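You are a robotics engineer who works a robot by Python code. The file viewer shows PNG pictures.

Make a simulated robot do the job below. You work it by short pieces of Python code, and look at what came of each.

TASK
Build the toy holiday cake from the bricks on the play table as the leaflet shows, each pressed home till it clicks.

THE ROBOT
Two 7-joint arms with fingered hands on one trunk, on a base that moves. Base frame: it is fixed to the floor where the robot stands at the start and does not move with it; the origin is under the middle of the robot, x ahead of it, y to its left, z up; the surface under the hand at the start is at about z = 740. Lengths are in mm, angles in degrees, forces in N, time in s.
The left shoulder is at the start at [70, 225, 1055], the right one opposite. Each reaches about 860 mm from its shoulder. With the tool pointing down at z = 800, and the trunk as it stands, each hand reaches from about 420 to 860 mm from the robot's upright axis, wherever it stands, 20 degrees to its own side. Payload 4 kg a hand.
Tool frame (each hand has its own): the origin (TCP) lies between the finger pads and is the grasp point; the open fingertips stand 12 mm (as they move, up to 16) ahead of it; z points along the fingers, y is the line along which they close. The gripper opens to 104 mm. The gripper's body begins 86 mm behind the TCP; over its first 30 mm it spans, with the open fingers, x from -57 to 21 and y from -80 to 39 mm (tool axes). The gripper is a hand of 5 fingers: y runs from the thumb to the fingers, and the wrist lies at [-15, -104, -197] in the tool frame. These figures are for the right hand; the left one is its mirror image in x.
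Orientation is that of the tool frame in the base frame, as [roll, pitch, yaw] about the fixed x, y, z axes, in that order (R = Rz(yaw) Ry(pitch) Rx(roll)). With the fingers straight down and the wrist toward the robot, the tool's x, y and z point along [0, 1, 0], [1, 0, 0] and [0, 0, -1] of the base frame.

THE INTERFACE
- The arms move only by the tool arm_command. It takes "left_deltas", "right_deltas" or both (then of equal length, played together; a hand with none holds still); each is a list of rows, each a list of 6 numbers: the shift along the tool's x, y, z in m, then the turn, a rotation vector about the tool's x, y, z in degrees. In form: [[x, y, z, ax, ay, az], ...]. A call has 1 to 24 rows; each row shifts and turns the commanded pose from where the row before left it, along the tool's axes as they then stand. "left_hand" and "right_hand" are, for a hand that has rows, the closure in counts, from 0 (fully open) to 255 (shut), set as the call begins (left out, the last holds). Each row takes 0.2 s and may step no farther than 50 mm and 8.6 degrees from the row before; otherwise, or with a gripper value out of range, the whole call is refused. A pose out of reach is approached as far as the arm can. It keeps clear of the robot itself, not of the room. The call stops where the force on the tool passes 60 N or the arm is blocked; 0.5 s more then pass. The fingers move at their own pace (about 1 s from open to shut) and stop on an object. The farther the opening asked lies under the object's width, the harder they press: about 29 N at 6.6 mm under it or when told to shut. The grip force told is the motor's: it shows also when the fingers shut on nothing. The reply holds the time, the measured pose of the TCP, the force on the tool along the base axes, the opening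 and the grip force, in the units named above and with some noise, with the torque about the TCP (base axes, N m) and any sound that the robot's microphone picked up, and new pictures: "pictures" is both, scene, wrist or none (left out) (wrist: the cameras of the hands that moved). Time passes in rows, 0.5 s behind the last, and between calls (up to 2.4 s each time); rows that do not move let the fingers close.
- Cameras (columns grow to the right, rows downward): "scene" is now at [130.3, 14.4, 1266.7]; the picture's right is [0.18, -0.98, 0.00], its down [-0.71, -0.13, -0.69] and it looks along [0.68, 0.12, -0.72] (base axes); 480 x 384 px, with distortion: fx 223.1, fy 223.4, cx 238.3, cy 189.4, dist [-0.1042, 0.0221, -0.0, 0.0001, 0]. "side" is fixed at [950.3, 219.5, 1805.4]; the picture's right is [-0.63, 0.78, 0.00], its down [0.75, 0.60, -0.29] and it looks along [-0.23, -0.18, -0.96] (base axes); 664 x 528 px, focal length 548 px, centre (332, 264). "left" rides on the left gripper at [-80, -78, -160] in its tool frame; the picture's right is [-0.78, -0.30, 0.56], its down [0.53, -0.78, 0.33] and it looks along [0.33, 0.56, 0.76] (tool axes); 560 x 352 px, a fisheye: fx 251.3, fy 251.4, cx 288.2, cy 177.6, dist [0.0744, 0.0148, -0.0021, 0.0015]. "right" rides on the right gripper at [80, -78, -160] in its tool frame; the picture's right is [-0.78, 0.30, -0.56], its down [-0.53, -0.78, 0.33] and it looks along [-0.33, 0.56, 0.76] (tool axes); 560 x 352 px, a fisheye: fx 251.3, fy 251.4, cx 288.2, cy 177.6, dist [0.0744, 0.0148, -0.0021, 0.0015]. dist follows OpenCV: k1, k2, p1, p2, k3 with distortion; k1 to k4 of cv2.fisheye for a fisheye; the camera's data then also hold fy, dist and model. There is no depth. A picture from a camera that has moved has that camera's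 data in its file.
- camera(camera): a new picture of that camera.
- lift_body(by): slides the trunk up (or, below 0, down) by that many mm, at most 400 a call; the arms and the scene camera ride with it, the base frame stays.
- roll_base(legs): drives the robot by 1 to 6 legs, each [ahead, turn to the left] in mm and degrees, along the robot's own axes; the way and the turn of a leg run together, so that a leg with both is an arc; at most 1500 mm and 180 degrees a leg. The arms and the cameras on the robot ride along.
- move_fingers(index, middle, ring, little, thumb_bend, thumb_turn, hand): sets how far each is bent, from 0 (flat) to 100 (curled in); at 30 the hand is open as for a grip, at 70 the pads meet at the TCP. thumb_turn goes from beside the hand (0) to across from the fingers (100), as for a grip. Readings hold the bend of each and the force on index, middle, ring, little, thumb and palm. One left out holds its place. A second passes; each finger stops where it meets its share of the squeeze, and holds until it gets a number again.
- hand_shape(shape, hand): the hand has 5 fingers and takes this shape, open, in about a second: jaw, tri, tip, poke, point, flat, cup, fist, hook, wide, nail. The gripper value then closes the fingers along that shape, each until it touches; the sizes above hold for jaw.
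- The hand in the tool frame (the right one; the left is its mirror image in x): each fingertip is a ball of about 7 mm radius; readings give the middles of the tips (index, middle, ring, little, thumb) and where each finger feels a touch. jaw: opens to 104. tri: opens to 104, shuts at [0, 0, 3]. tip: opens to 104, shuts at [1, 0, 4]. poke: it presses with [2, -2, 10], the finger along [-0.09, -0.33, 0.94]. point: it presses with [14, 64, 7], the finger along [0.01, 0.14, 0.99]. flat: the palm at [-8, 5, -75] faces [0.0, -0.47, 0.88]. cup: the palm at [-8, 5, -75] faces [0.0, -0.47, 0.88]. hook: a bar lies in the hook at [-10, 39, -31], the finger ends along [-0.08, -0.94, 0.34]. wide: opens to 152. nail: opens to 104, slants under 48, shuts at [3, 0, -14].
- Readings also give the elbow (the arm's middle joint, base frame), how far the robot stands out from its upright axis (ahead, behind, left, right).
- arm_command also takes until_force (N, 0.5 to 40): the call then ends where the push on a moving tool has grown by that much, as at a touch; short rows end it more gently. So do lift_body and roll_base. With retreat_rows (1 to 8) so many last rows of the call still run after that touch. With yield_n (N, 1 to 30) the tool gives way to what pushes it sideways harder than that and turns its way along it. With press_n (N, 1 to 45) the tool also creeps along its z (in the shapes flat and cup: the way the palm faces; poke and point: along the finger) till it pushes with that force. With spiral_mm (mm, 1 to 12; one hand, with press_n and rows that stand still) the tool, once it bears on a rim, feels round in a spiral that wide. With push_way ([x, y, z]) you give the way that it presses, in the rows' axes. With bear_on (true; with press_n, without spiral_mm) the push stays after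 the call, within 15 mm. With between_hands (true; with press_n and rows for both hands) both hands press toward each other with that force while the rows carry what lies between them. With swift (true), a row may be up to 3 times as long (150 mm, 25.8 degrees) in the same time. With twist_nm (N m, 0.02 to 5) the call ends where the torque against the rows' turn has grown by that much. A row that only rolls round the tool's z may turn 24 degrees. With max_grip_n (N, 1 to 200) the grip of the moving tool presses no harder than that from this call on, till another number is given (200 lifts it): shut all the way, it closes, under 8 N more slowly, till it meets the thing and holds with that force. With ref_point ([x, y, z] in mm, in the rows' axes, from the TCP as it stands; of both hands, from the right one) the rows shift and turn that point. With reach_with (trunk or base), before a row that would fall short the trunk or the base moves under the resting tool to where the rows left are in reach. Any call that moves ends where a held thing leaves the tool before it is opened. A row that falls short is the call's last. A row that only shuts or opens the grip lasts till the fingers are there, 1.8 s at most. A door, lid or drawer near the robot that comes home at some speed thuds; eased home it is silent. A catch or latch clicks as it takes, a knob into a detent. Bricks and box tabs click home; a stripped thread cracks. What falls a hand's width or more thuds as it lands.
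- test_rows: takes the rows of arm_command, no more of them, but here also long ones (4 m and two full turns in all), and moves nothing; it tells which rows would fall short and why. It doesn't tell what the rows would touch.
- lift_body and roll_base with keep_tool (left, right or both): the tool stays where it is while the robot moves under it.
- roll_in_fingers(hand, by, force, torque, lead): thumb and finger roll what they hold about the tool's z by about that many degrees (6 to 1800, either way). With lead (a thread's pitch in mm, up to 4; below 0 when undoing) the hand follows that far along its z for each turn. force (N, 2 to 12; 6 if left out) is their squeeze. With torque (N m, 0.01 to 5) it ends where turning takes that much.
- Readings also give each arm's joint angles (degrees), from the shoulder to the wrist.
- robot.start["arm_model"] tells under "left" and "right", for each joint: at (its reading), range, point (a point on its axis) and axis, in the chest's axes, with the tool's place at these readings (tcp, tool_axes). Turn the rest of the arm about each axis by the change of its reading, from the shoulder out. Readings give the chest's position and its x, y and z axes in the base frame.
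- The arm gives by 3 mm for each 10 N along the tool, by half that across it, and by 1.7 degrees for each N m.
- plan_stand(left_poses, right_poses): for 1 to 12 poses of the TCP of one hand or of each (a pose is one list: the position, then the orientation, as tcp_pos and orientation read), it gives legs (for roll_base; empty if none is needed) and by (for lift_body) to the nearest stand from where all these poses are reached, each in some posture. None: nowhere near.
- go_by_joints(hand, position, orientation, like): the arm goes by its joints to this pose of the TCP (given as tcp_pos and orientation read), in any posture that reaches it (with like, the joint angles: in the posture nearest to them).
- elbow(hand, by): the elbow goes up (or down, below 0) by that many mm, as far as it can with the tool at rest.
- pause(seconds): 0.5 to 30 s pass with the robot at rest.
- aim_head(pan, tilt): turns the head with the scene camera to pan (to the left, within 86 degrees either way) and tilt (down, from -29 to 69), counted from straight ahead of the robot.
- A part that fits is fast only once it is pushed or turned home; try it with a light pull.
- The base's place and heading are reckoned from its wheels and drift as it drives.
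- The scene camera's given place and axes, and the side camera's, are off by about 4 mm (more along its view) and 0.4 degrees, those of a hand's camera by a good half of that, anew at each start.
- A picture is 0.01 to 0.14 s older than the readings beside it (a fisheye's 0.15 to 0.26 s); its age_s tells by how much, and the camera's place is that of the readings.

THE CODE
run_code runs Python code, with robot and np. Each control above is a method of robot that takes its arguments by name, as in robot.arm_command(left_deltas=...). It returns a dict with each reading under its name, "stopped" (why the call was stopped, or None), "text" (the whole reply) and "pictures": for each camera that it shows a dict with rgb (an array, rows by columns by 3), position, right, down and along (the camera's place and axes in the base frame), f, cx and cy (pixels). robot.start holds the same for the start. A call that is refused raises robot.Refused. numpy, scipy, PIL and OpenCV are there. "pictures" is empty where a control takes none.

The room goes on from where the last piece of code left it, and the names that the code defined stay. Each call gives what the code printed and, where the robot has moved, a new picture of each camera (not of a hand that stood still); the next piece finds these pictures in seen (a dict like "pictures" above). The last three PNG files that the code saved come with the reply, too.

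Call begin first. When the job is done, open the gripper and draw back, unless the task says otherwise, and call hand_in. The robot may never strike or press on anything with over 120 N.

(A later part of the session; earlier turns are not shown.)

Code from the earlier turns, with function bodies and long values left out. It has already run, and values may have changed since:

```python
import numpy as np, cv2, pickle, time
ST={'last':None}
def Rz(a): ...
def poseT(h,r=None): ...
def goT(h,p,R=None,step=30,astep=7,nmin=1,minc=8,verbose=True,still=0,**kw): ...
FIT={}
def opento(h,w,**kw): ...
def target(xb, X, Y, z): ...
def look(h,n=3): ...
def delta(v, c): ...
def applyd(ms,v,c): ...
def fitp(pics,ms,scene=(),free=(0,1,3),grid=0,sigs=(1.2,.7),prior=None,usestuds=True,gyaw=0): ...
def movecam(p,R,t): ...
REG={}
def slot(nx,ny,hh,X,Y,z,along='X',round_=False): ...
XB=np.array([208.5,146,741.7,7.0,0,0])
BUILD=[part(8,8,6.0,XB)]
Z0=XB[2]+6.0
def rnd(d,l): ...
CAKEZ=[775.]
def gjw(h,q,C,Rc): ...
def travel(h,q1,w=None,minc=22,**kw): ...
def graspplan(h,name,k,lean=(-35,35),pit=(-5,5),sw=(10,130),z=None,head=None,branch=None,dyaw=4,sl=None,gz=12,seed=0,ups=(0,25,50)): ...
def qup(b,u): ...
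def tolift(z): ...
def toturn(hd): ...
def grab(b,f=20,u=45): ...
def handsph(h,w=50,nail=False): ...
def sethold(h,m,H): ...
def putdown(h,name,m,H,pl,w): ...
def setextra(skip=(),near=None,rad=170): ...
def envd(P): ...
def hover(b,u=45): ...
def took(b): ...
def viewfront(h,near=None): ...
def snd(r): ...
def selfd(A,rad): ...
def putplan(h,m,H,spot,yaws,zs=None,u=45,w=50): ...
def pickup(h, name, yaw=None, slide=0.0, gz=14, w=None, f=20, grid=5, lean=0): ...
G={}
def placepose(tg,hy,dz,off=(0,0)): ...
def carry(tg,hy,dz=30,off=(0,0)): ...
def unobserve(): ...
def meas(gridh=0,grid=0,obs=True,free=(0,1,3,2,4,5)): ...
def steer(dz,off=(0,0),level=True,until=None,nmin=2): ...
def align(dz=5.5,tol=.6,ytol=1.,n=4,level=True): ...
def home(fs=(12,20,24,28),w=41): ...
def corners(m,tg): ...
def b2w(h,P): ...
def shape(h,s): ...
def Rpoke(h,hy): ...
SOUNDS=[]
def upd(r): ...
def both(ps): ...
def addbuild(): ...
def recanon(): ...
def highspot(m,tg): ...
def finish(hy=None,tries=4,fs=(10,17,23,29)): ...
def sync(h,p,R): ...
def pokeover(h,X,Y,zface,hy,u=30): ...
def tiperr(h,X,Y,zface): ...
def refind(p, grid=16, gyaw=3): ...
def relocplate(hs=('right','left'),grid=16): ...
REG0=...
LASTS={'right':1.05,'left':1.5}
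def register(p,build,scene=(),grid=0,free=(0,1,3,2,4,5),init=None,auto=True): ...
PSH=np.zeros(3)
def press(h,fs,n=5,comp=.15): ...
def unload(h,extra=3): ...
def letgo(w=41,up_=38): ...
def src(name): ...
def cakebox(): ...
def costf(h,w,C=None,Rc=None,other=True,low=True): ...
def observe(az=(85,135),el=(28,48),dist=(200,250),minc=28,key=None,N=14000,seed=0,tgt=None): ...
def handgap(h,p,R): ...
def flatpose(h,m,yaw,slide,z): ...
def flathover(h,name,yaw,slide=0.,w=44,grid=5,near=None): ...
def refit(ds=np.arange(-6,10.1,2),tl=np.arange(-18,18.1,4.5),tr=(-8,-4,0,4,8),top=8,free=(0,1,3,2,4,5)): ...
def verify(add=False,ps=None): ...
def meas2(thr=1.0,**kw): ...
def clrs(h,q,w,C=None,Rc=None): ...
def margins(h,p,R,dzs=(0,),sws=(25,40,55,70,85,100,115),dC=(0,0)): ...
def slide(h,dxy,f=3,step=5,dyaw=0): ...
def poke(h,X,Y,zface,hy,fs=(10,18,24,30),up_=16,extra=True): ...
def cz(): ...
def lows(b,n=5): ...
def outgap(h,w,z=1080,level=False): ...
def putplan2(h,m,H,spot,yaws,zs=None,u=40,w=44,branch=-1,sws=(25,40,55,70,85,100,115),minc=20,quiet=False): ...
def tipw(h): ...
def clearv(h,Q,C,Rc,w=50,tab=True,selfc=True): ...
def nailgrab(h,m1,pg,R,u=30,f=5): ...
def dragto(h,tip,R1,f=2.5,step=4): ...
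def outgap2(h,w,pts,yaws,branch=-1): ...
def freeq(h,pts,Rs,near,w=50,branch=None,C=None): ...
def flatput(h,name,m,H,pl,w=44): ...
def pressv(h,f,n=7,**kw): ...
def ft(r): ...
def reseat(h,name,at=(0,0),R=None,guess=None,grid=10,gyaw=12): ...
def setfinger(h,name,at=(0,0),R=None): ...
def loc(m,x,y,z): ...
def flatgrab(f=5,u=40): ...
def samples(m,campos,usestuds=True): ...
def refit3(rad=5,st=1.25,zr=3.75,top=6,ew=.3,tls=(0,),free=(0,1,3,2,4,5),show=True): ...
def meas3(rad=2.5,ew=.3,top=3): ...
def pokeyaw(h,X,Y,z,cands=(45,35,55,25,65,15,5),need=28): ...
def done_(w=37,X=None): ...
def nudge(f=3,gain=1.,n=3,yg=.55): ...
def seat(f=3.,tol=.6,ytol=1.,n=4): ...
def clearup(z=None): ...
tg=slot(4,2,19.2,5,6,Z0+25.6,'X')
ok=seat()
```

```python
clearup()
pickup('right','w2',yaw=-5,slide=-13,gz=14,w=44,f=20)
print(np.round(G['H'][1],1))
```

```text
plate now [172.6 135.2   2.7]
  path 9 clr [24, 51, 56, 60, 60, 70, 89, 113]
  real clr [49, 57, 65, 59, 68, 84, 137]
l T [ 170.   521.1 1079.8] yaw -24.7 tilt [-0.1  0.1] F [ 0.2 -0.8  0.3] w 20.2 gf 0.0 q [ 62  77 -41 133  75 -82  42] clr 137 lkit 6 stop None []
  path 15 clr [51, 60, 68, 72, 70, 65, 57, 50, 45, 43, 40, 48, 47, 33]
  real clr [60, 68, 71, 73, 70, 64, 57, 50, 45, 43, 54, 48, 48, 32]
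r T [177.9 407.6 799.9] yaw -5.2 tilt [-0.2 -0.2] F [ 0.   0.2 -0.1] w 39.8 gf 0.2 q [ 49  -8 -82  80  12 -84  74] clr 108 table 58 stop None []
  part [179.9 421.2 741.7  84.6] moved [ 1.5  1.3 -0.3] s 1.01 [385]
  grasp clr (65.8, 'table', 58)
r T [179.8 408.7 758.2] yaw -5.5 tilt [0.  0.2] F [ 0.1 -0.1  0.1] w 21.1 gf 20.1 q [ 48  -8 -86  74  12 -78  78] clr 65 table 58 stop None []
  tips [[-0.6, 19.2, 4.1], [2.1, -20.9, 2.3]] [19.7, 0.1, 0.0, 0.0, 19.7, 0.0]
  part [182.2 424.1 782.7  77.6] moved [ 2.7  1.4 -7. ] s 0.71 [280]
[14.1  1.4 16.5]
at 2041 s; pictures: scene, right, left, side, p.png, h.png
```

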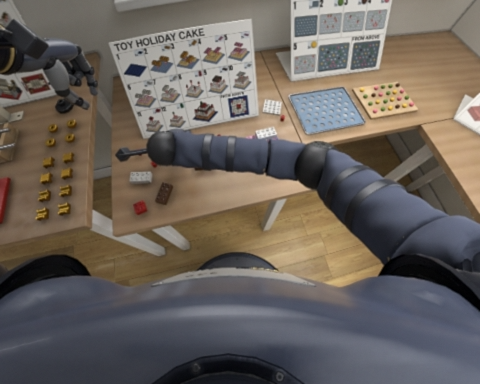

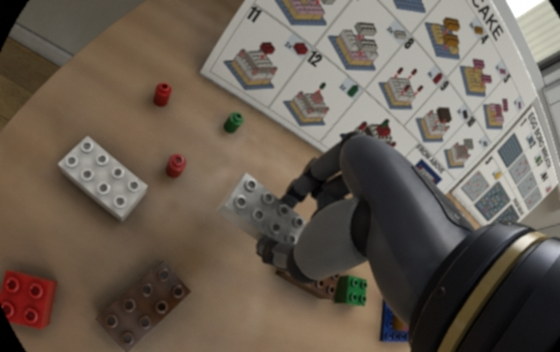

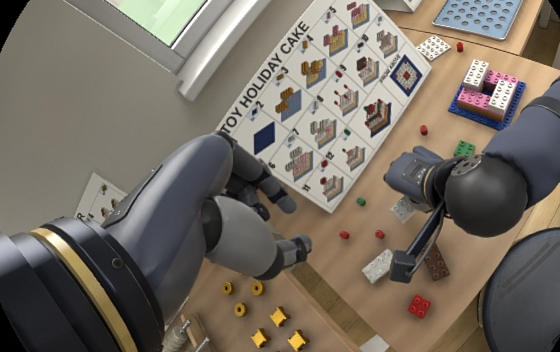

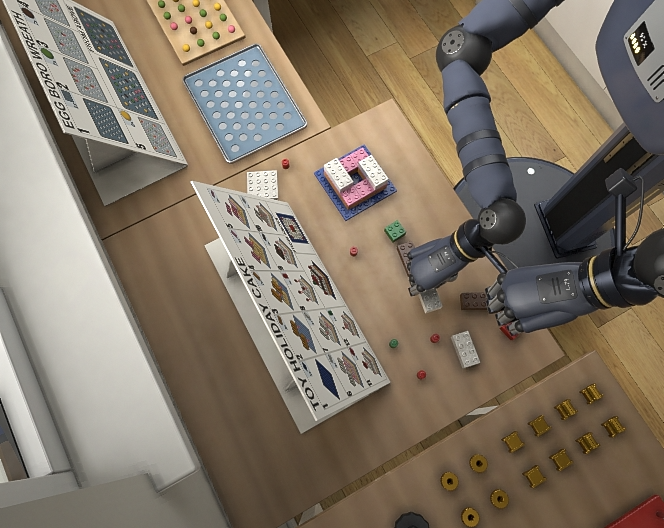

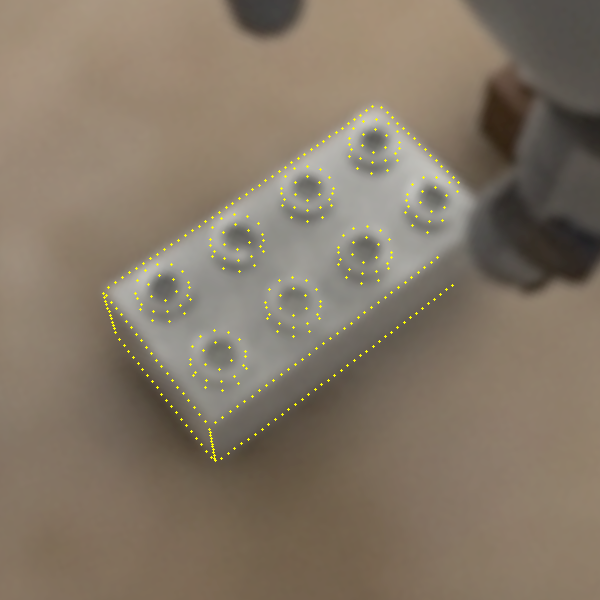

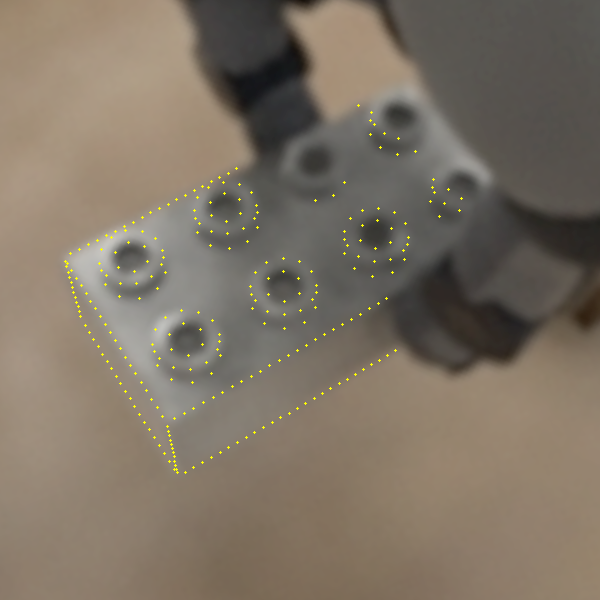

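```python
off=(2.5,-2.5)
tg=slot(4,2,19.2,6,3,Z0+25.6,'Y'); carry(tg,96,dz=30,off=off)
observe(az=(120,185),el=(22,45),N=30000)
meas(grid=2.5); refit3(top=4); cz()
```

```text
path 12 clr [23, 43, 45, 46, 48, 51, 45, 42, 42, 41, 36]
  real clr [44, 46, 46, 48, 54, 51, 45, 42, 47, 41, 36]
r T [170.4 100.4 851.1] yaw 99.7 tilt [-0.3  0.4] F [-0.3 -0.5  0. ] w 22.0 gf 20.1 q [ 54  26 -51  70  90 -91 -81] clr 112 parts 63 stop None []
r T [169.8 100.9 821.3] yaw 99.7 tilt [-0.1  0. ] F [-0.3 -0.  -0.4] w 22.2 gf 19.9 q [ 52  26 -52  68  88 -89 -84] clr 120 table 65 stop None []
  obs c 45 [ 23.  15. -60. 106. -32. -75.  48.] [196. 248. 832.] az/el [151.  41.] 211 los 0.83
  path 10 clr [105, 78, 60, 57, 59, 51, 38, 37, 35]
  real clr [83, 56, 59, 78, 54, 41, 36, 41]
l T [195.2 249.  831.8] yaw -29.1 tilt [-27.4  17.5] F [-0.9 -0.2 -0.5] w 20.2 gf 0.0 q [ 23  15 -60 106 -32 -75  48] clr 44 ltable 6 stop None []
  reg [([-0.7, 0.9, 0.5, -0.2, 0.0, 0.1], np.float64(1.11), 1631), ([0.8, 0.9, -1.2, 0.1, 0.1, -0.2], np.float64(1.38), 2444)] held [-0.1 -2.6  1.5  6.6 -0.6  1.7] 1.13 [291, 342]
  OFF Y -3.19 X 5.86 dz 30.96 yaw 6.81 tilt 0.5 -1.6
   [([-0.1, -0.0, -0.0], 1.15), ([-0.1, -0.0, -0.0], 1.15), ([-0.1, -0.0, -0.0], 1.15), ([-0.7, 1.3, -2.8], 0.71)]
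  OFF Y -3.27 X 5.87 dz 30.95 yaw 6.63 tilt 0.6 -1.7 H [15.4 -1.3 15. ]
   corners (5,5):29.8 (7,5):30.2 (6,1):31.7 (8,1):32.1
at 2064 s; pictures: scene, right, left, side, m.png
```

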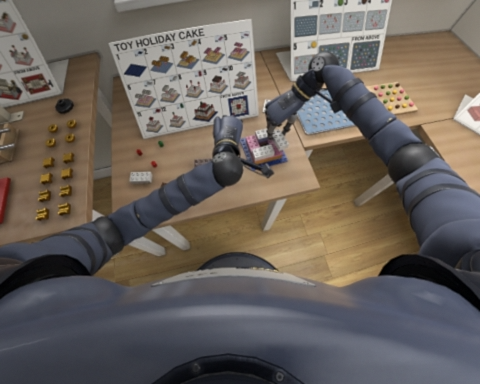

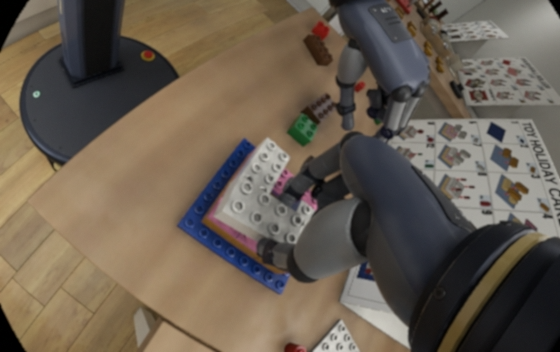

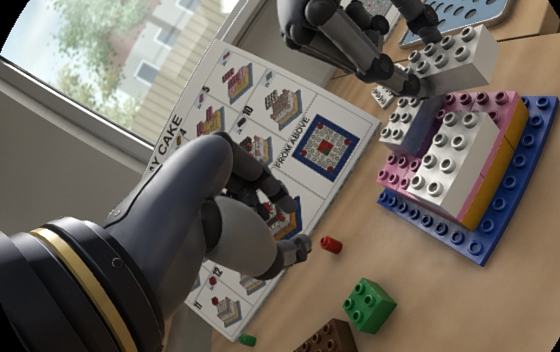

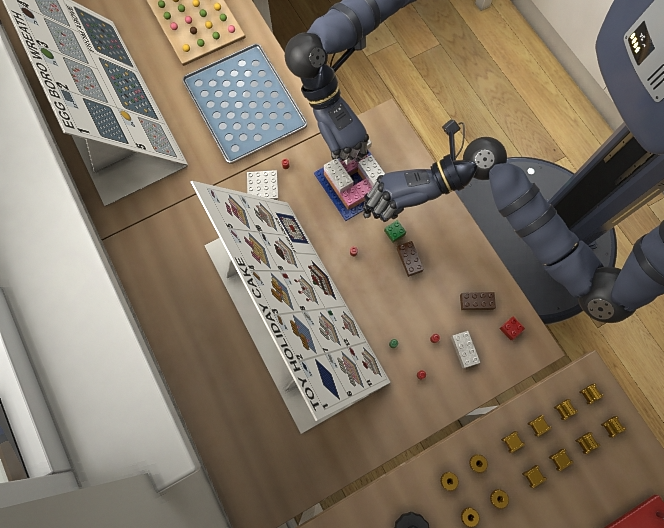

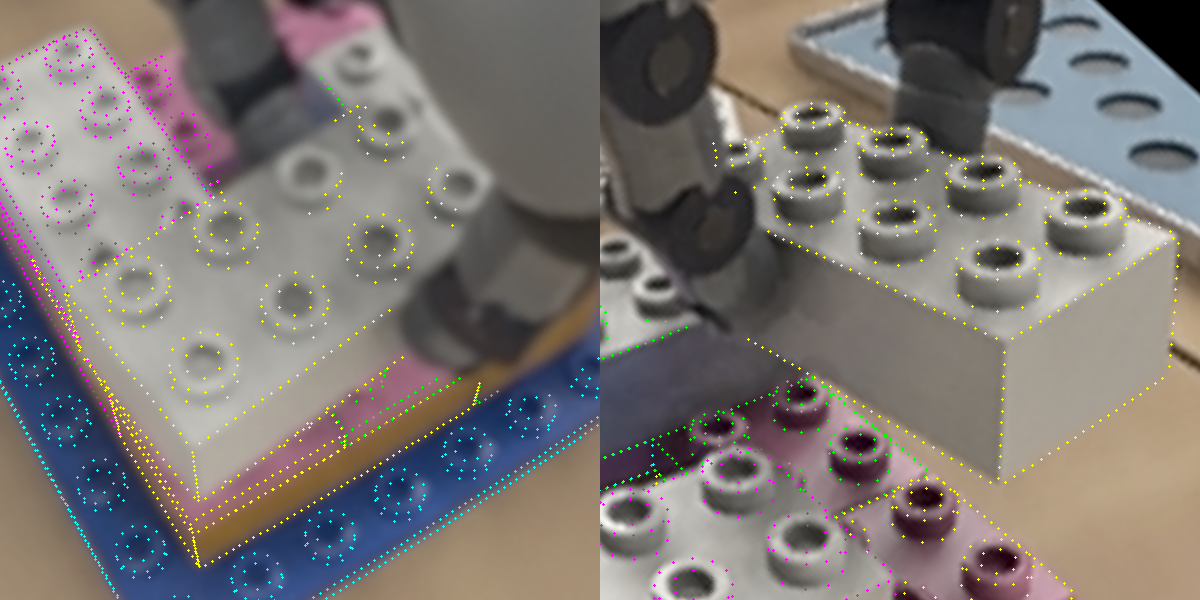

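```python
steer(27,off); o=meas3()
if abs(o[3])>2 or np.hypot(o[0]+2.5,o[1]+2.5)>1.5: steer(27,off); o=meas3()
steer(12,off,until=3); meas3(); cz()
```

```text
reg [([-0.9, 1.1, 0.6, -0.2], 1.08), ([0.7, 0.6, -1.2, 0.0], 1.39)]
   [([0.0, 0.2, 0.0], 1.16), ([0.0, 0.3, 0.0], 1.16), ([0.0, 0.2, 0.0], 1.16)]
  OFF Y -2.16 X 2.30 dz 27.73 yaw 0.54 tilt -0.2 0.2 H [15.3 -1.  15. ]
  reg [([-0.5, 0.3, 0.4, -0.2], 1.12), ([0.7, 0.5, -1.1, -0.0], 1.41)]
   [([-0.4, -0.0, -0.0], 1.21), ([-0.4, -0.2, -0.0], 1.21), ([-0.4, -0.1, -0.0], 1.21)]
  OFF Y -2.11 X 2.92 dz 12.73 yaw 0.01 tilt -0.1 -0.1 H [15.8 -1.1 15. ]
   corners (5,5):12.7 (7,5):12.6 (5,1):12.8 (7,1):12.8
at 2068 s; pictures: scene, right, side, m.png
```

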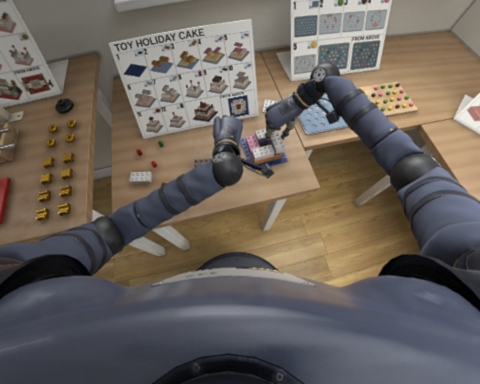

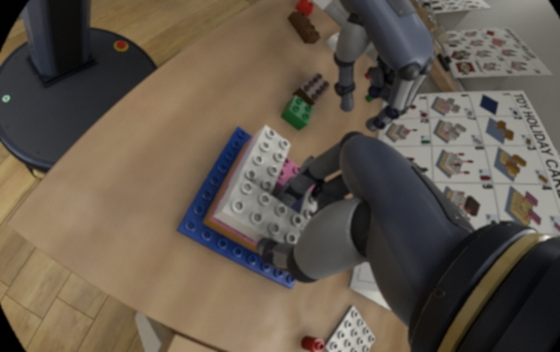

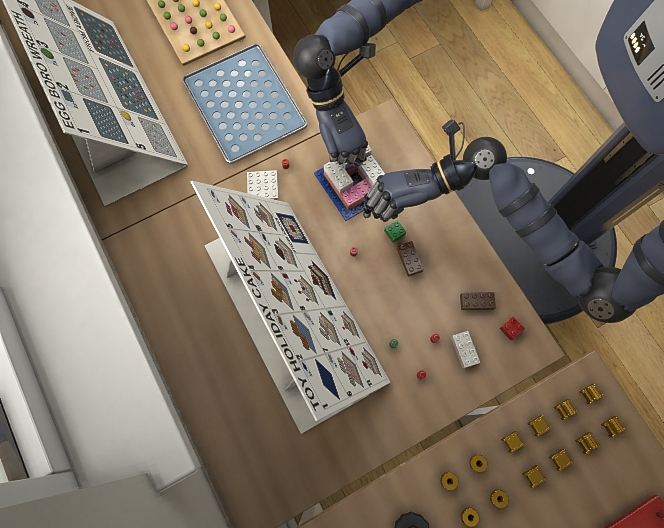

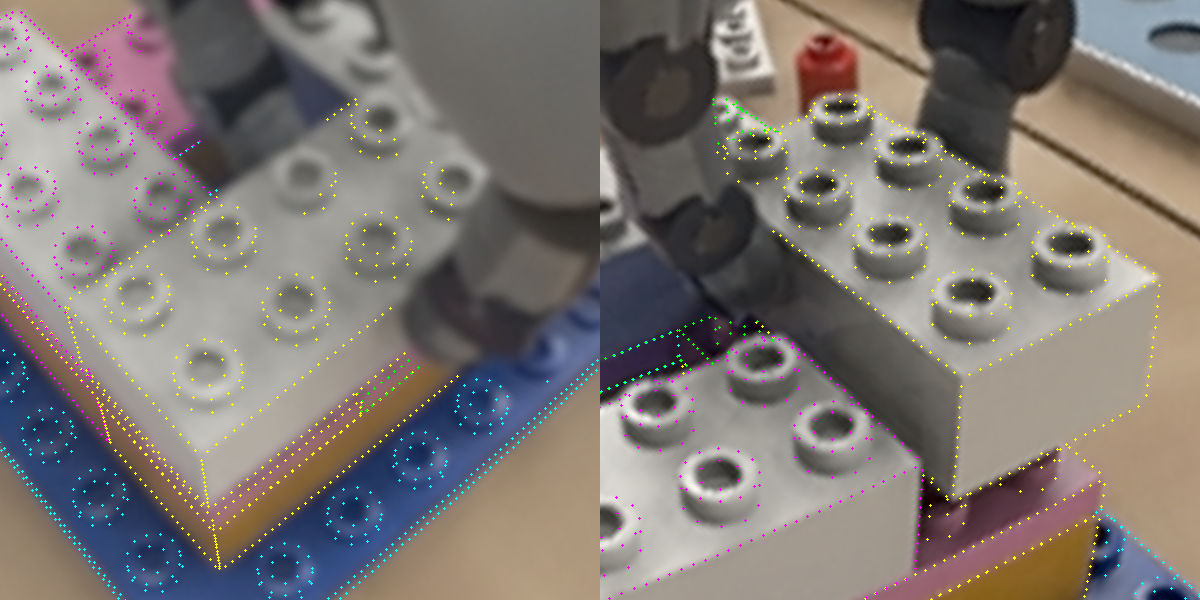

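```python
steer(7,(.4,-.4),until=3); meas3()
ok=seat(); print('seat',ok); cz(); print(ST['last'].get('right_finger_forces'), [k for k in ST['last'] if k.startswith('right')])
```

```text
reg [([-1.0, 2.7, -0.1, -0.3], 1.11), ([0.6, 0.6, -1.1, -0.0], 1.39)]
   [([0.5, 2.3, -1.9], 1.22), ([0.5, 2.3, -1.9], 1.22), ([0.5, 2.3, -1.9], 1.22)]
  OFF Y 0.02 X -0.49 dz 6.52 yaw 1.17 tilt 0.2 0.2 H [15.2  1.2 16.9]
   press 3.0 z 793.0 F [-0.  -0.1  1.5] w 22.3 
  reg [([-1.0, 1.6, -0.3, -0.1], 1.1), ([-0.1, 0.7, -0.9, 0.1], 1.41)]
   [([-0.2, -1.3, 0.7], 1.2), ([-0.2, -1.3, 0.7], 1.21), ([-0.3, -1.2, 0.7], 1.21)]
  OFF Y 0.01 X -0.36 dz 3.41 yaw 0.20 tilt 0.2 -0.6 H [15.4 -0.1 16.2]
seat True
   corners (5,5):3.0 (7,5):3.1 (5,1):3.7 (7,1):3.8
None ['right_tcp_pos', 'right_orientation', 'right_wrist_force', 'right_mean force', 'right_ft_torque', 'right_grip_width', 'right_grip_force', 'right_shape', 'right_bend', 'right_finger forces', 'right_fingertips', 'right_touch', 'right_joint angles', 'right_elbow']
at 2073 s; pictures: scene, right, side, m.png
```

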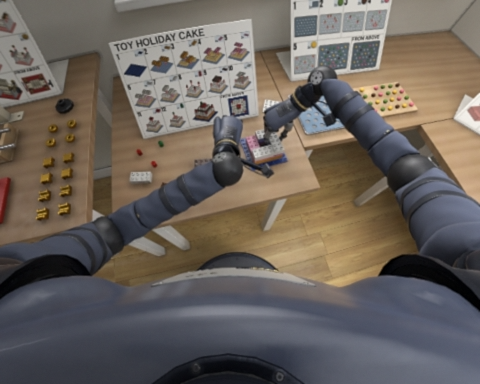

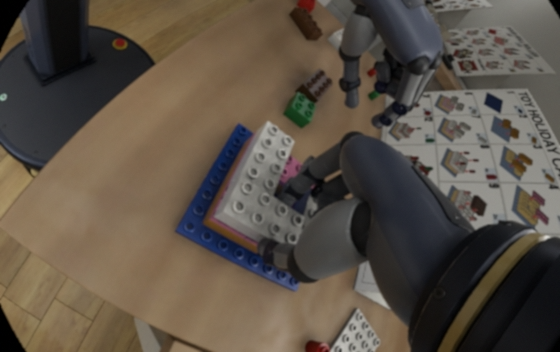

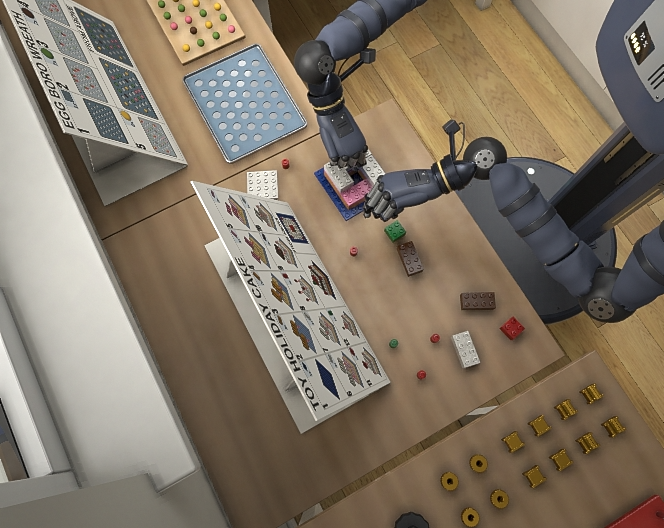

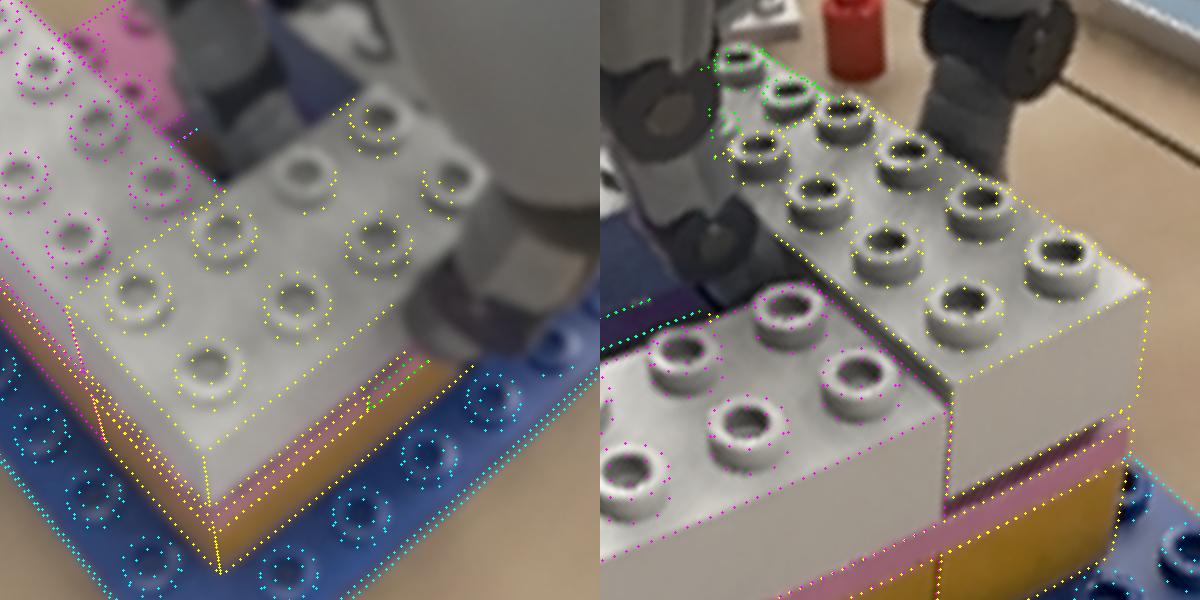

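```python
press('right',[6]); ck=done_(40)
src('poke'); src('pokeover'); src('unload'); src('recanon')
```

```text
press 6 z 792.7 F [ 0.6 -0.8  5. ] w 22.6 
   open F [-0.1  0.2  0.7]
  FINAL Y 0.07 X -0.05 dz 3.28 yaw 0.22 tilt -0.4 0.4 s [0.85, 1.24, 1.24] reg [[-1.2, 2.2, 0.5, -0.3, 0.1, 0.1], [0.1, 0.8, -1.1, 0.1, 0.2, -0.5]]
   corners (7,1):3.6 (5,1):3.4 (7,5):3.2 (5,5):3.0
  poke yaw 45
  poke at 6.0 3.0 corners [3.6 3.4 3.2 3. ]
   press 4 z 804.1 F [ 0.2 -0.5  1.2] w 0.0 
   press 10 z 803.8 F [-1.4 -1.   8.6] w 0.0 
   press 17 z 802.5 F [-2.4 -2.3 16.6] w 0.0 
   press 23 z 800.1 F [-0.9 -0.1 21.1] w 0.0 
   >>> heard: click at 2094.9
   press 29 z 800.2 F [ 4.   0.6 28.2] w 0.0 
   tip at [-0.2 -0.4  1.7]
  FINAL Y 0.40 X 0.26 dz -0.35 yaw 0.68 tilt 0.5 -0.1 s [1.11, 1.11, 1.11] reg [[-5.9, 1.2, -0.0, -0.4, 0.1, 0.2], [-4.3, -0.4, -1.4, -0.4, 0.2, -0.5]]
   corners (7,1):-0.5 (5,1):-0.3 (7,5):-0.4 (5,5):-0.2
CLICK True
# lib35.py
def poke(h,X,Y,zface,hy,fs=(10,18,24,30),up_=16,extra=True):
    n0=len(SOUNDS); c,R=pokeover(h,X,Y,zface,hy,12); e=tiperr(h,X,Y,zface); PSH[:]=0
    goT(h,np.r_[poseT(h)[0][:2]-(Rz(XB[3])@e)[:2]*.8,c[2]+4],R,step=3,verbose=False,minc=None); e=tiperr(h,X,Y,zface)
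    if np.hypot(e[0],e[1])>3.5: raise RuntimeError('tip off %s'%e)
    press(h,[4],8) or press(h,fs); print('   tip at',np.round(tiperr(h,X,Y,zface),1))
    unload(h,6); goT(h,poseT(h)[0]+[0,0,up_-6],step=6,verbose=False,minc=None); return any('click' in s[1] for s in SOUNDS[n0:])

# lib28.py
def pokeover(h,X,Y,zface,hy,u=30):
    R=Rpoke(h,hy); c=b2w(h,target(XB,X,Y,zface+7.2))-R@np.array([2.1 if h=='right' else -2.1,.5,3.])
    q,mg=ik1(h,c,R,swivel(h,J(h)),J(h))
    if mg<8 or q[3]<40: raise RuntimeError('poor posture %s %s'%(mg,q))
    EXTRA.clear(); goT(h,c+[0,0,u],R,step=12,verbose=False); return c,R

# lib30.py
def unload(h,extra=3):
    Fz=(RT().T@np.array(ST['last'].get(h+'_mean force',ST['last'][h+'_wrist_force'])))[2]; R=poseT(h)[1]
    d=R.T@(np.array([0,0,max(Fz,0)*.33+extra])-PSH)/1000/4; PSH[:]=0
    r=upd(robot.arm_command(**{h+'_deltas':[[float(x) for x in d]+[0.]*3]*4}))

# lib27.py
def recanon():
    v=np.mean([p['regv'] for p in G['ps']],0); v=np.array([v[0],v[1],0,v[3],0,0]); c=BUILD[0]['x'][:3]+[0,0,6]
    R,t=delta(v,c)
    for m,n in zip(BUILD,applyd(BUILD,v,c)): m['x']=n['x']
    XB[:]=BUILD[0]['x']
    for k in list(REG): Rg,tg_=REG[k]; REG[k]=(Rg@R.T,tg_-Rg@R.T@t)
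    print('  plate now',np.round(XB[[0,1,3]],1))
at 2099 s; pictures: scene, right, side, m.png
```

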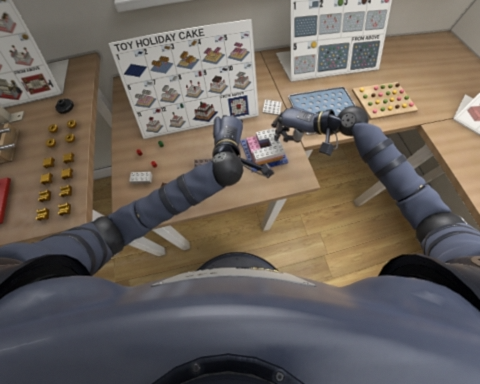

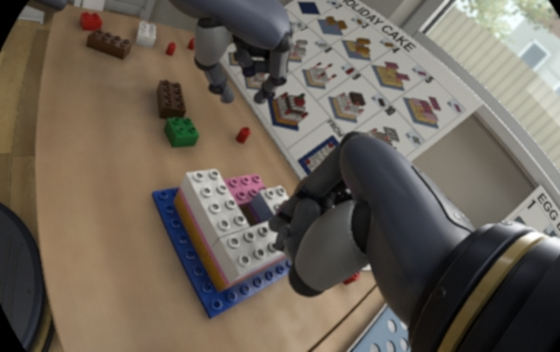

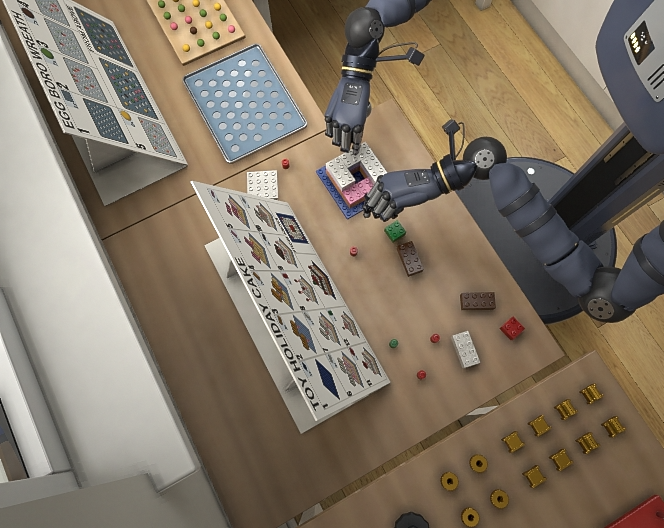

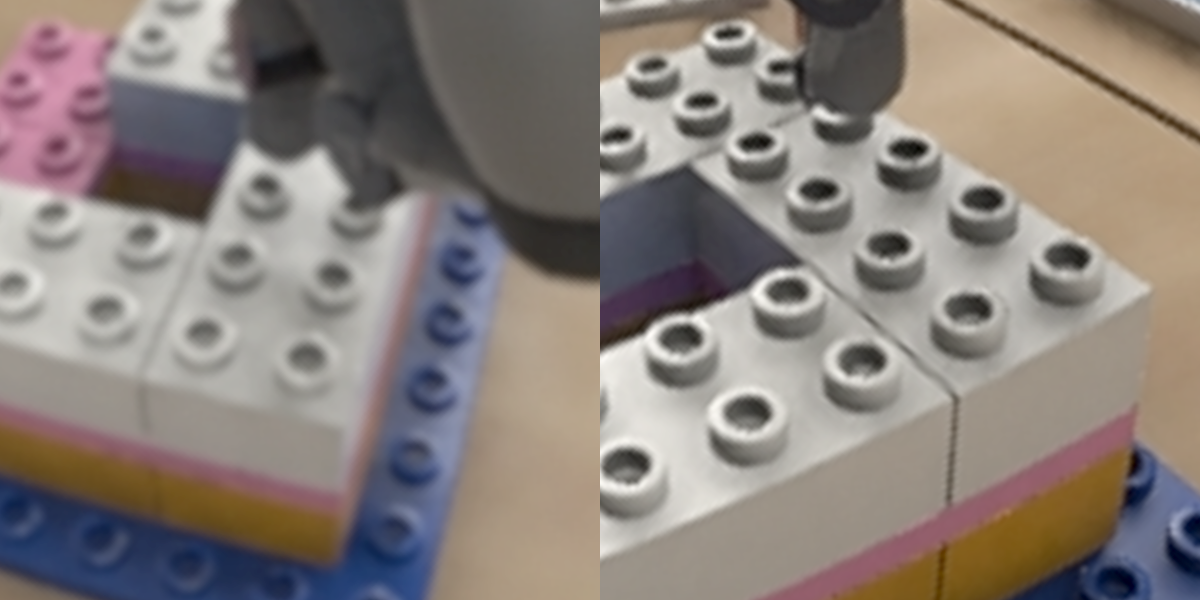

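```python
addbuild()
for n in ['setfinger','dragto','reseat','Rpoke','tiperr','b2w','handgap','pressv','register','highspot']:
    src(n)
print(SOUNDS[-5:])
```

```text
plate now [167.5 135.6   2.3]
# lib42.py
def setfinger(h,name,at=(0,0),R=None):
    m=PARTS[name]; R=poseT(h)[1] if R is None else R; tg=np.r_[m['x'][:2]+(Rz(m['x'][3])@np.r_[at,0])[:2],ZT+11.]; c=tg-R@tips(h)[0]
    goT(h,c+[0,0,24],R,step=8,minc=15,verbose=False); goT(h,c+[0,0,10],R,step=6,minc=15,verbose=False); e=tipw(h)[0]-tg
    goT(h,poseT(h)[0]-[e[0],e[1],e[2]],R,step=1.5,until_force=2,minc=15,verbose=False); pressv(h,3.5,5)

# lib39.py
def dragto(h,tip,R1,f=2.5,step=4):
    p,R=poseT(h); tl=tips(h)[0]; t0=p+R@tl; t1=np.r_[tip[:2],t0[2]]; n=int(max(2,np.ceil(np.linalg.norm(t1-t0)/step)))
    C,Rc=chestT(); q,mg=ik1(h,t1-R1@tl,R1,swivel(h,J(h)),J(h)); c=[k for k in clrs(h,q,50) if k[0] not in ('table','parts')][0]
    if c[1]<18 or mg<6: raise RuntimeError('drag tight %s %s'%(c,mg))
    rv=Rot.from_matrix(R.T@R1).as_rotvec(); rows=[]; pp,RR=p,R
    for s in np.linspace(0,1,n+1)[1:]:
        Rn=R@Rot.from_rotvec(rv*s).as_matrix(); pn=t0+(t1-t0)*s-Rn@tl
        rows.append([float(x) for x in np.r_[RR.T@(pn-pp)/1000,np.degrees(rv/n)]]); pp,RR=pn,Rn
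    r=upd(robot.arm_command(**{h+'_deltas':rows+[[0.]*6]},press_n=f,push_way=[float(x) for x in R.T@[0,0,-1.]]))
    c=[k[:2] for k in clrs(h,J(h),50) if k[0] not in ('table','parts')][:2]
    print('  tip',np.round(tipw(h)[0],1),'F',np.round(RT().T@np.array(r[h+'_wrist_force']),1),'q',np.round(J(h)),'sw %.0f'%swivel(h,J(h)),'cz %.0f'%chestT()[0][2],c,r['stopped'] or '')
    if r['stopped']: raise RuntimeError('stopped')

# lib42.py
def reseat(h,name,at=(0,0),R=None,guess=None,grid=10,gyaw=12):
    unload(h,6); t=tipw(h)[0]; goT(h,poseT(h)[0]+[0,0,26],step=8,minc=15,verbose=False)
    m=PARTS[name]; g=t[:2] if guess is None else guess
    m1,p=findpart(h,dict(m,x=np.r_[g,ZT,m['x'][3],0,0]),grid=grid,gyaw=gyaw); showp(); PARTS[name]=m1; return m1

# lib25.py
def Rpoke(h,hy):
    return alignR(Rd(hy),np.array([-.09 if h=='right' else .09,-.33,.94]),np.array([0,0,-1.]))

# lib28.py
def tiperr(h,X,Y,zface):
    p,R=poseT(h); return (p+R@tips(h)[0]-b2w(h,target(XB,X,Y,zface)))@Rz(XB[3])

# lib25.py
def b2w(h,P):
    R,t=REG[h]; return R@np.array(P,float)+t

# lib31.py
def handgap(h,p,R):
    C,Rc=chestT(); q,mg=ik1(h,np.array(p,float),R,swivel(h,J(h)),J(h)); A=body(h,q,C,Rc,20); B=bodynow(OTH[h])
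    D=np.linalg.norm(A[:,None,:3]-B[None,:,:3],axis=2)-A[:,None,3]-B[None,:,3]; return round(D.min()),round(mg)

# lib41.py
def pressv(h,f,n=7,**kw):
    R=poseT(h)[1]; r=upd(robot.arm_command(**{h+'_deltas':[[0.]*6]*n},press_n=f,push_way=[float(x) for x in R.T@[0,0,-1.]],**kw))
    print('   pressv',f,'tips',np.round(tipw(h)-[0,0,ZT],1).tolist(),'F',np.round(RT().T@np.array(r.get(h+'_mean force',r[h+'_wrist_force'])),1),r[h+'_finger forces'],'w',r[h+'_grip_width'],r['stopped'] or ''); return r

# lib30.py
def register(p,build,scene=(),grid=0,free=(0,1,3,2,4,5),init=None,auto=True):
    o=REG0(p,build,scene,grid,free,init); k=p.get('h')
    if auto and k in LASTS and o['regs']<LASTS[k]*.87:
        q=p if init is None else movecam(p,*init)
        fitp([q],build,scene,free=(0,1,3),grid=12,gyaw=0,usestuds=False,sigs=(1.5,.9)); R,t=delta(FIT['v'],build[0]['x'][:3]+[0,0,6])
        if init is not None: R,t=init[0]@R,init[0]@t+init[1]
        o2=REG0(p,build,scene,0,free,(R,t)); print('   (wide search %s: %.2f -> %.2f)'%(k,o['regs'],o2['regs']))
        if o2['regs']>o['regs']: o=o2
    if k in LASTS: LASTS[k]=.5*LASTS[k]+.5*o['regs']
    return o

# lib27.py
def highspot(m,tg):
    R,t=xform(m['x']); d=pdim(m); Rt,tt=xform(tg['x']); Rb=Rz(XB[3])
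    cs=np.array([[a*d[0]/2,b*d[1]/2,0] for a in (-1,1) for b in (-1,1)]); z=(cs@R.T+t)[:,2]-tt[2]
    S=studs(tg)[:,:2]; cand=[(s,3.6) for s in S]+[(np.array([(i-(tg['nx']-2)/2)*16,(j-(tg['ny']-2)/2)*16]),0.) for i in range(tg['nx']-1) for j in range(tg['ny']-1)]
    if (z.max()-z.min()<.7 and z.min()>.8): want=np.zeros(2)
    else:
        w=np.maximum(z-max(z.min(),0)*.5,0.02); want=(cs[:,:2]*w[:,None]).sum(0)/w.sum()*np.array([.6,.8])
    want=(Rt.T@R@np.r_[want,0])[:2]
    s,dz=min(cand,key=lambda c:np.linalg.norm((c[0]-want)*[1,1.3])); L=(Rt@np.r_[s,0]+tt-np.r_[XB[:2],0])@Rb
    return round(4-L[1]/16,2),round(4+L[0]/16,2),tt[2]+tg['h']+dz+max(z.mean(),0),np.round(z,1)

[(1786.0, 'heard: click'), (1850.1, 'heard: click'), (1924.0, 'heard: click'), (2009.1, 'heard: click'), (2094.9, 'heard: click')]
at 2099 s; pictures: none, as the robot has not moved
```

```python
code='''
def moveall(v):
    c=BUILD[0]['x'][:3]+[0,0,6]
    for m,n in zip(BUILD,applyd(BUILD,np.array(v,float),c)): m['x']=n['x']
    XB[:]=BUILD[0]['x']
def refind(hs,grid=0):
    ps=[]
    for k in hs:
        p=look(k,2); best=None
        for dy in (0,4,-4,8):
            R,t=delta(np.array([0,0,0,dy,0,0.]),BUILD[0]['x'][:3]+[0,0,6]); init=REG.get(k,(np.eye(3),np.zeros(3))); init=(init[0]@R,init[0]@t+init[1])
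            q=movecam(p,*init); fitp([q],BUILD,(),free=(0,1,3),grid=grid or 8,gyaw=0,usestuds=False,sigs=(1.5,.9)); R,t=delta(FIT['v'],BUILD[0]['x'][:3]+[0,0,6])
            o=REG0(p,BUILD,(),0,(0,1,3,2,4,5),(init[0]@R,init[0]@t+init[1]))
            if best is None or o['regs']>best['regs']: best=o
            if k in LASTS and best['regs']>LASTS[k]*.9: break
        REG[k]=best['reg']; ps.append(best); print('  ',k,np.round(best['regv'],1),best['regs'])
    G['ps']=ps; ST['ps']=ps; recanon()
def slideback(h,goal,X,Y,zf,hy,f=2.5):
    v=np.array(goal,float)-XB[:2]; print('  slide',np.round(v,1),handgap(h,target(XB,X,Y,zf+8)+np.r_[v,0],Rpoke(h,hy)))
    c,R=pokeover(h,X,Y,zf,hy,26); c,R=pokeover(h,X,Y,zf,hy,12); e=tiperr(h,X,Y,zf)
    goT(h,np.r_[poseT(h)[0][:2]-(Rz(XB[3])@e)[:2]*.8,c[2]+4],R,step=3,verbose=False,minc=None); pressv(h,f+1,8); print('  tip',np.round(tiperr(h,X,Y,zf),1))
    t=tipw(h)[0]; dragto(h,t+np.r_[v,0],poseT(h)[1],f=f,step=2.5); d=tipw(h)[0]-t
    PSH[:]=0; unload(h,6); goT(h,poseT(h)[0]+[0,0,24],step=6,verbose=False,minc=None); moveall([d[0],d[1],0,0,0,0])
'''
open('lib47.py','w').write(code); exec(code)
slideback('right',(210,147),4,6,Z0+44.8,45)
refind(['right','left'])
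```

```text
slide [42.5 11.4] (62, 51)
   pressv 3.5 tips [[199.3, 136.0, 56.1], [186.2, 122.8, 96.3]] F [0.2 0.  1.2] [3.8, 0.0, 0.0, 0.1, 0.1, 0.0] w 0.0 
  tip [ 0.4 -1.5  5.4]
  tip [241.3 147.1 797. ] F [-0.2 -0.2  3.5] q [ 35.  24. -39.  75.  80. -50. -46.] sw 45 cz 1197 [('leaf', 69), ('strutR', 79)] 
   right [-0.9  0.9 -0.9  1.2  0.2  0.2] 1.06
   left [ 1.3  0.  -1.7  1.1  0.1 -0.5] 1.3
  plate now [209.7 147.1   3.4]
at 2112 s; pictures: scene, right, side
```

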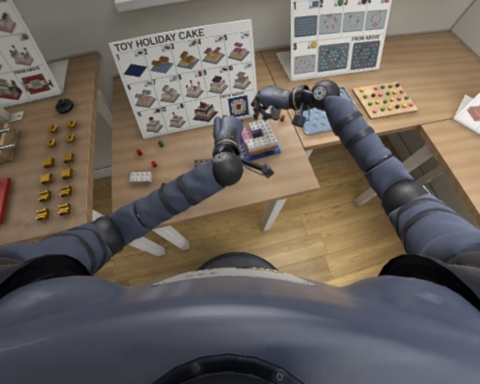

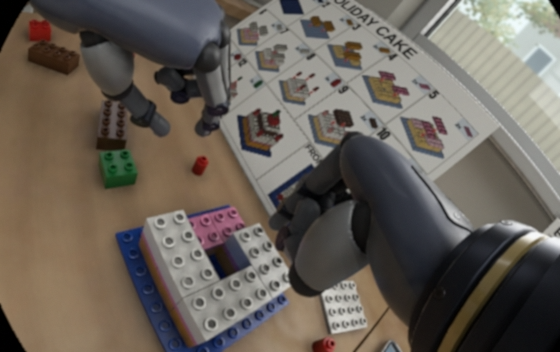

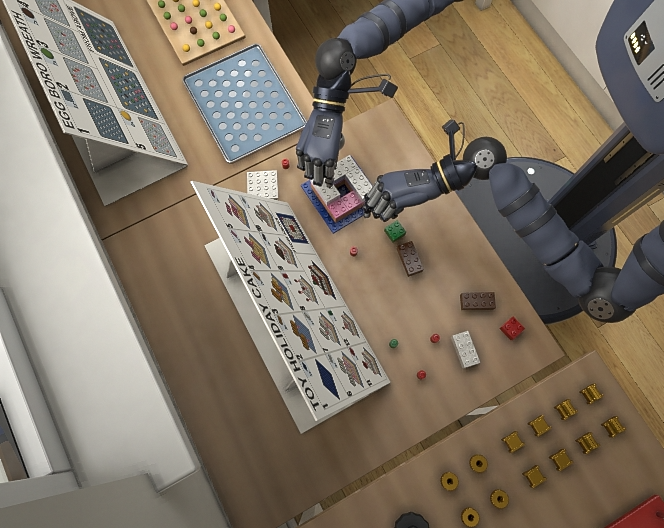

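```python
p=poseT('right')[0]; goT('right',[p[0]-10,p[1]-20,CAKEZ[0]+80],verbose=False)
G['h']='left'; unobserve(); shape('right','tip'); opento('right',20)
print(ST['last']['left_shape'])
pickup('left','w4',yaw=-11,slide=-13,gz=14,w=44,f=20)
print(np.round(G['H'][1],1))
```

```text
path 7 clr [41, 90, 132, 177, 219, 251]
  real clr [92, 251, 267]
r T [ 120.7 -130.2 1050.5] yaw 15.0 tilt [0.  0.3] F [-0.2  0.2  0.6] w 0.0 gf 0.0 q [ 53  66 -32  99  82 -78  -5] clr 357 table 58 stop None []
tip
  path 9 clr [39, 39, 44, 44, 43, 43, 46, 33]
  real clr [33, 39, 45, 44, 43, 46, 48, 33]
l T [159.6 532.7 802. ] yaw -11.5 tilt [-0.  -0.1] F [ 0.8 -1.3 -0.2] w 42.6 gf 0.0 q [-11  33  -3 126  18 -74  24] clr 71 ltable 34 stop None []
  part [164.1 546.9 741.7  78.2] moved [ 1.3  1.2 -0.4] s 1.33 [271]
  grasp clr (33.3, 'parts', 56)
l T [162.6 532.7 760.2] yaw -11.8 tilt [0.1 0.4] F [ 0.2 -0.1 -0. ] w 27.8 gf 19.2 q [-12  31  -5 120  15 -67  23] clr 36 parts 57 stop None []
  tips [[-5.9, 17.3, 4.1], [0.5, -22.2, 3.0]] [18.4, 0.1, 0.0, 0.0, 18.5, 0.1]
  part [162.8 542.7 781.2  83.4] moved [-3.6 -3.2  5.2] s 1.14 [169]
[10.2 -4.3 18.6]
at 2133 s; pictures: scene, right, left, side, p.png, h.png
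```

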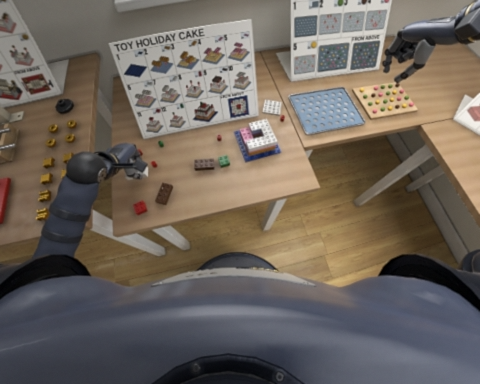

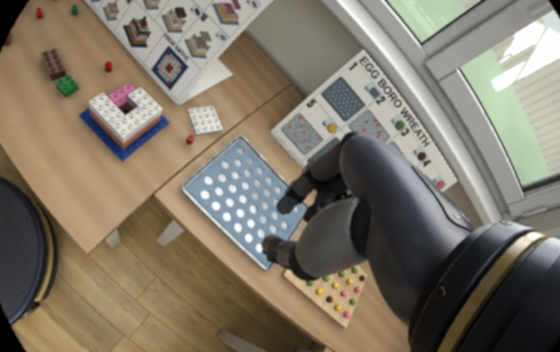

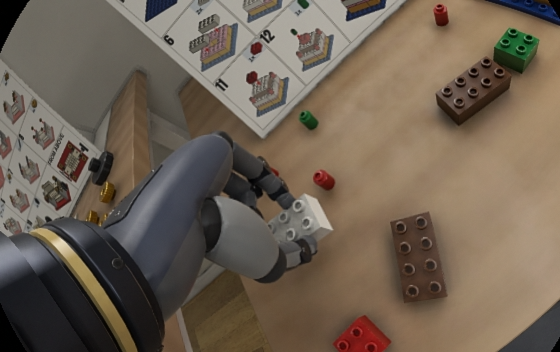

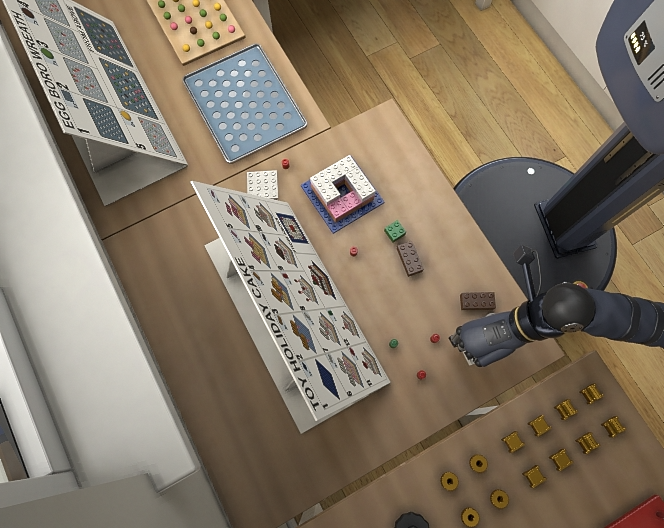

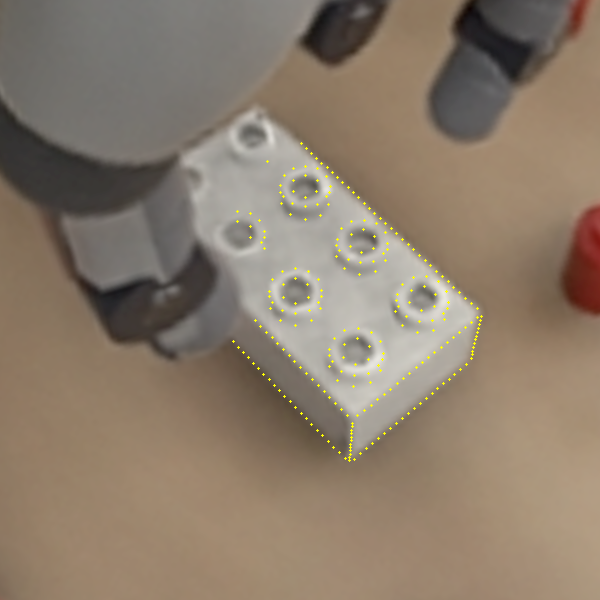

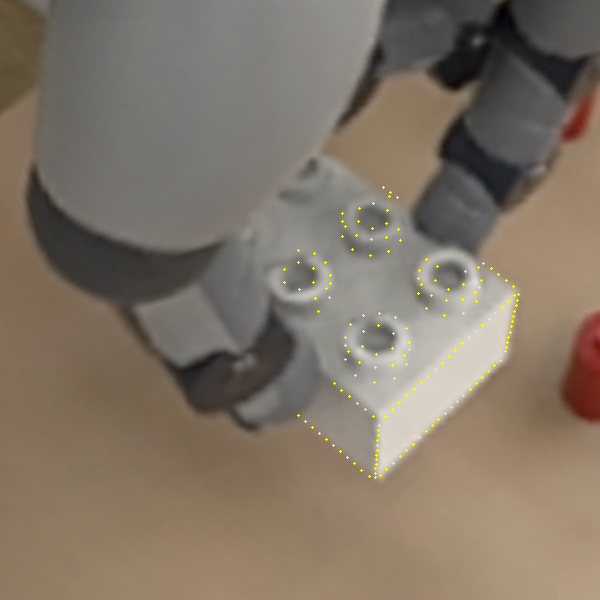

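```python
off=(-2.5,2.5)
tg=slot(4,2,19.2,2,5,Z0+25.6,'Y'); carry(tg,-86,dz=31,off=off)
observe(az=(165,250),el=(22,45),N=30000)
meas(grid=2.5); refit3(top=4); cz()
```

```text
path 9 clr [57, 45, 33, 30, 31, 40, 40, 36]
  real clr [58, 43, 33, 29, 43, 40, 50, 36]
l T [215.2 178.4 854.5] yaw -91.5 tilt [0.  0.2] F [ 0.7  0.2 -0.1] w 22.5 gf 19.8 q [ 48   9 -46  75  60 -74 -35] clr 95 leaf 65 stop None []
l T [214.4 179.9 820.9] yaw -92.2 tilt [0.4 0.6] F [-0.2  0.7 -0.3] w 22.2 gf 19.9 q [ 46   9 -47  72  59 -71 -39] clr 81 leaf 65 stop None []
  obs c 45 [ 11.  36. -39. 114. -24. -48.  39.] [178.  36. 853.] az/el [183.  35.] 229 los 0.78
  path 8 clr [229, 184, 145, 115, 93, 76, 39]
  real clr [114, 76, 39]
r T [178.2  35.4 853.3] yaw 11.4 tilt [-34.6 -22.6] F [ 0.4 -0.7  0.1] w 20.5 gf 0.0 q [ 11  35 -38 114 -24 -48  38] clr 149 table 44 stop None []
  reg [([0.7, -0.1, -1.1, 0.3, 0.0, 0.1], np.float64(1.28), 2135), ([0.2, 2.9, -0.8, -0.3, -0.0, -0.0], np.float64(1.13), 2061)] held [ 4.4 -3.  -1.4 -3.5  0.8  0.5] 0.79 [153, 365]
  OFF Y 5.13 X -1.22 dz 29.05 yaw -4.19 tilt 1.1 0.1
   [([-0.4, -1.1, -0.2], 0.86), ([-1.5, -0.8, -1.7], 0.83), ([-1.2, -1.0, -1.9], 0.82), ([-0.6, -1.0, -0.2], 0.85)]
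  OFF Y 4.63 X -0.16 dz 28.86 yaw -6.66 tilt 0.5 0.9 H [14.1 -0.6 20.3]
   corners (3,3):29.2 (1,3):29.5 (3,7):28.2 (1,7):28.5
at 2149 s; pictures: scene, right, left, side, m.png
```

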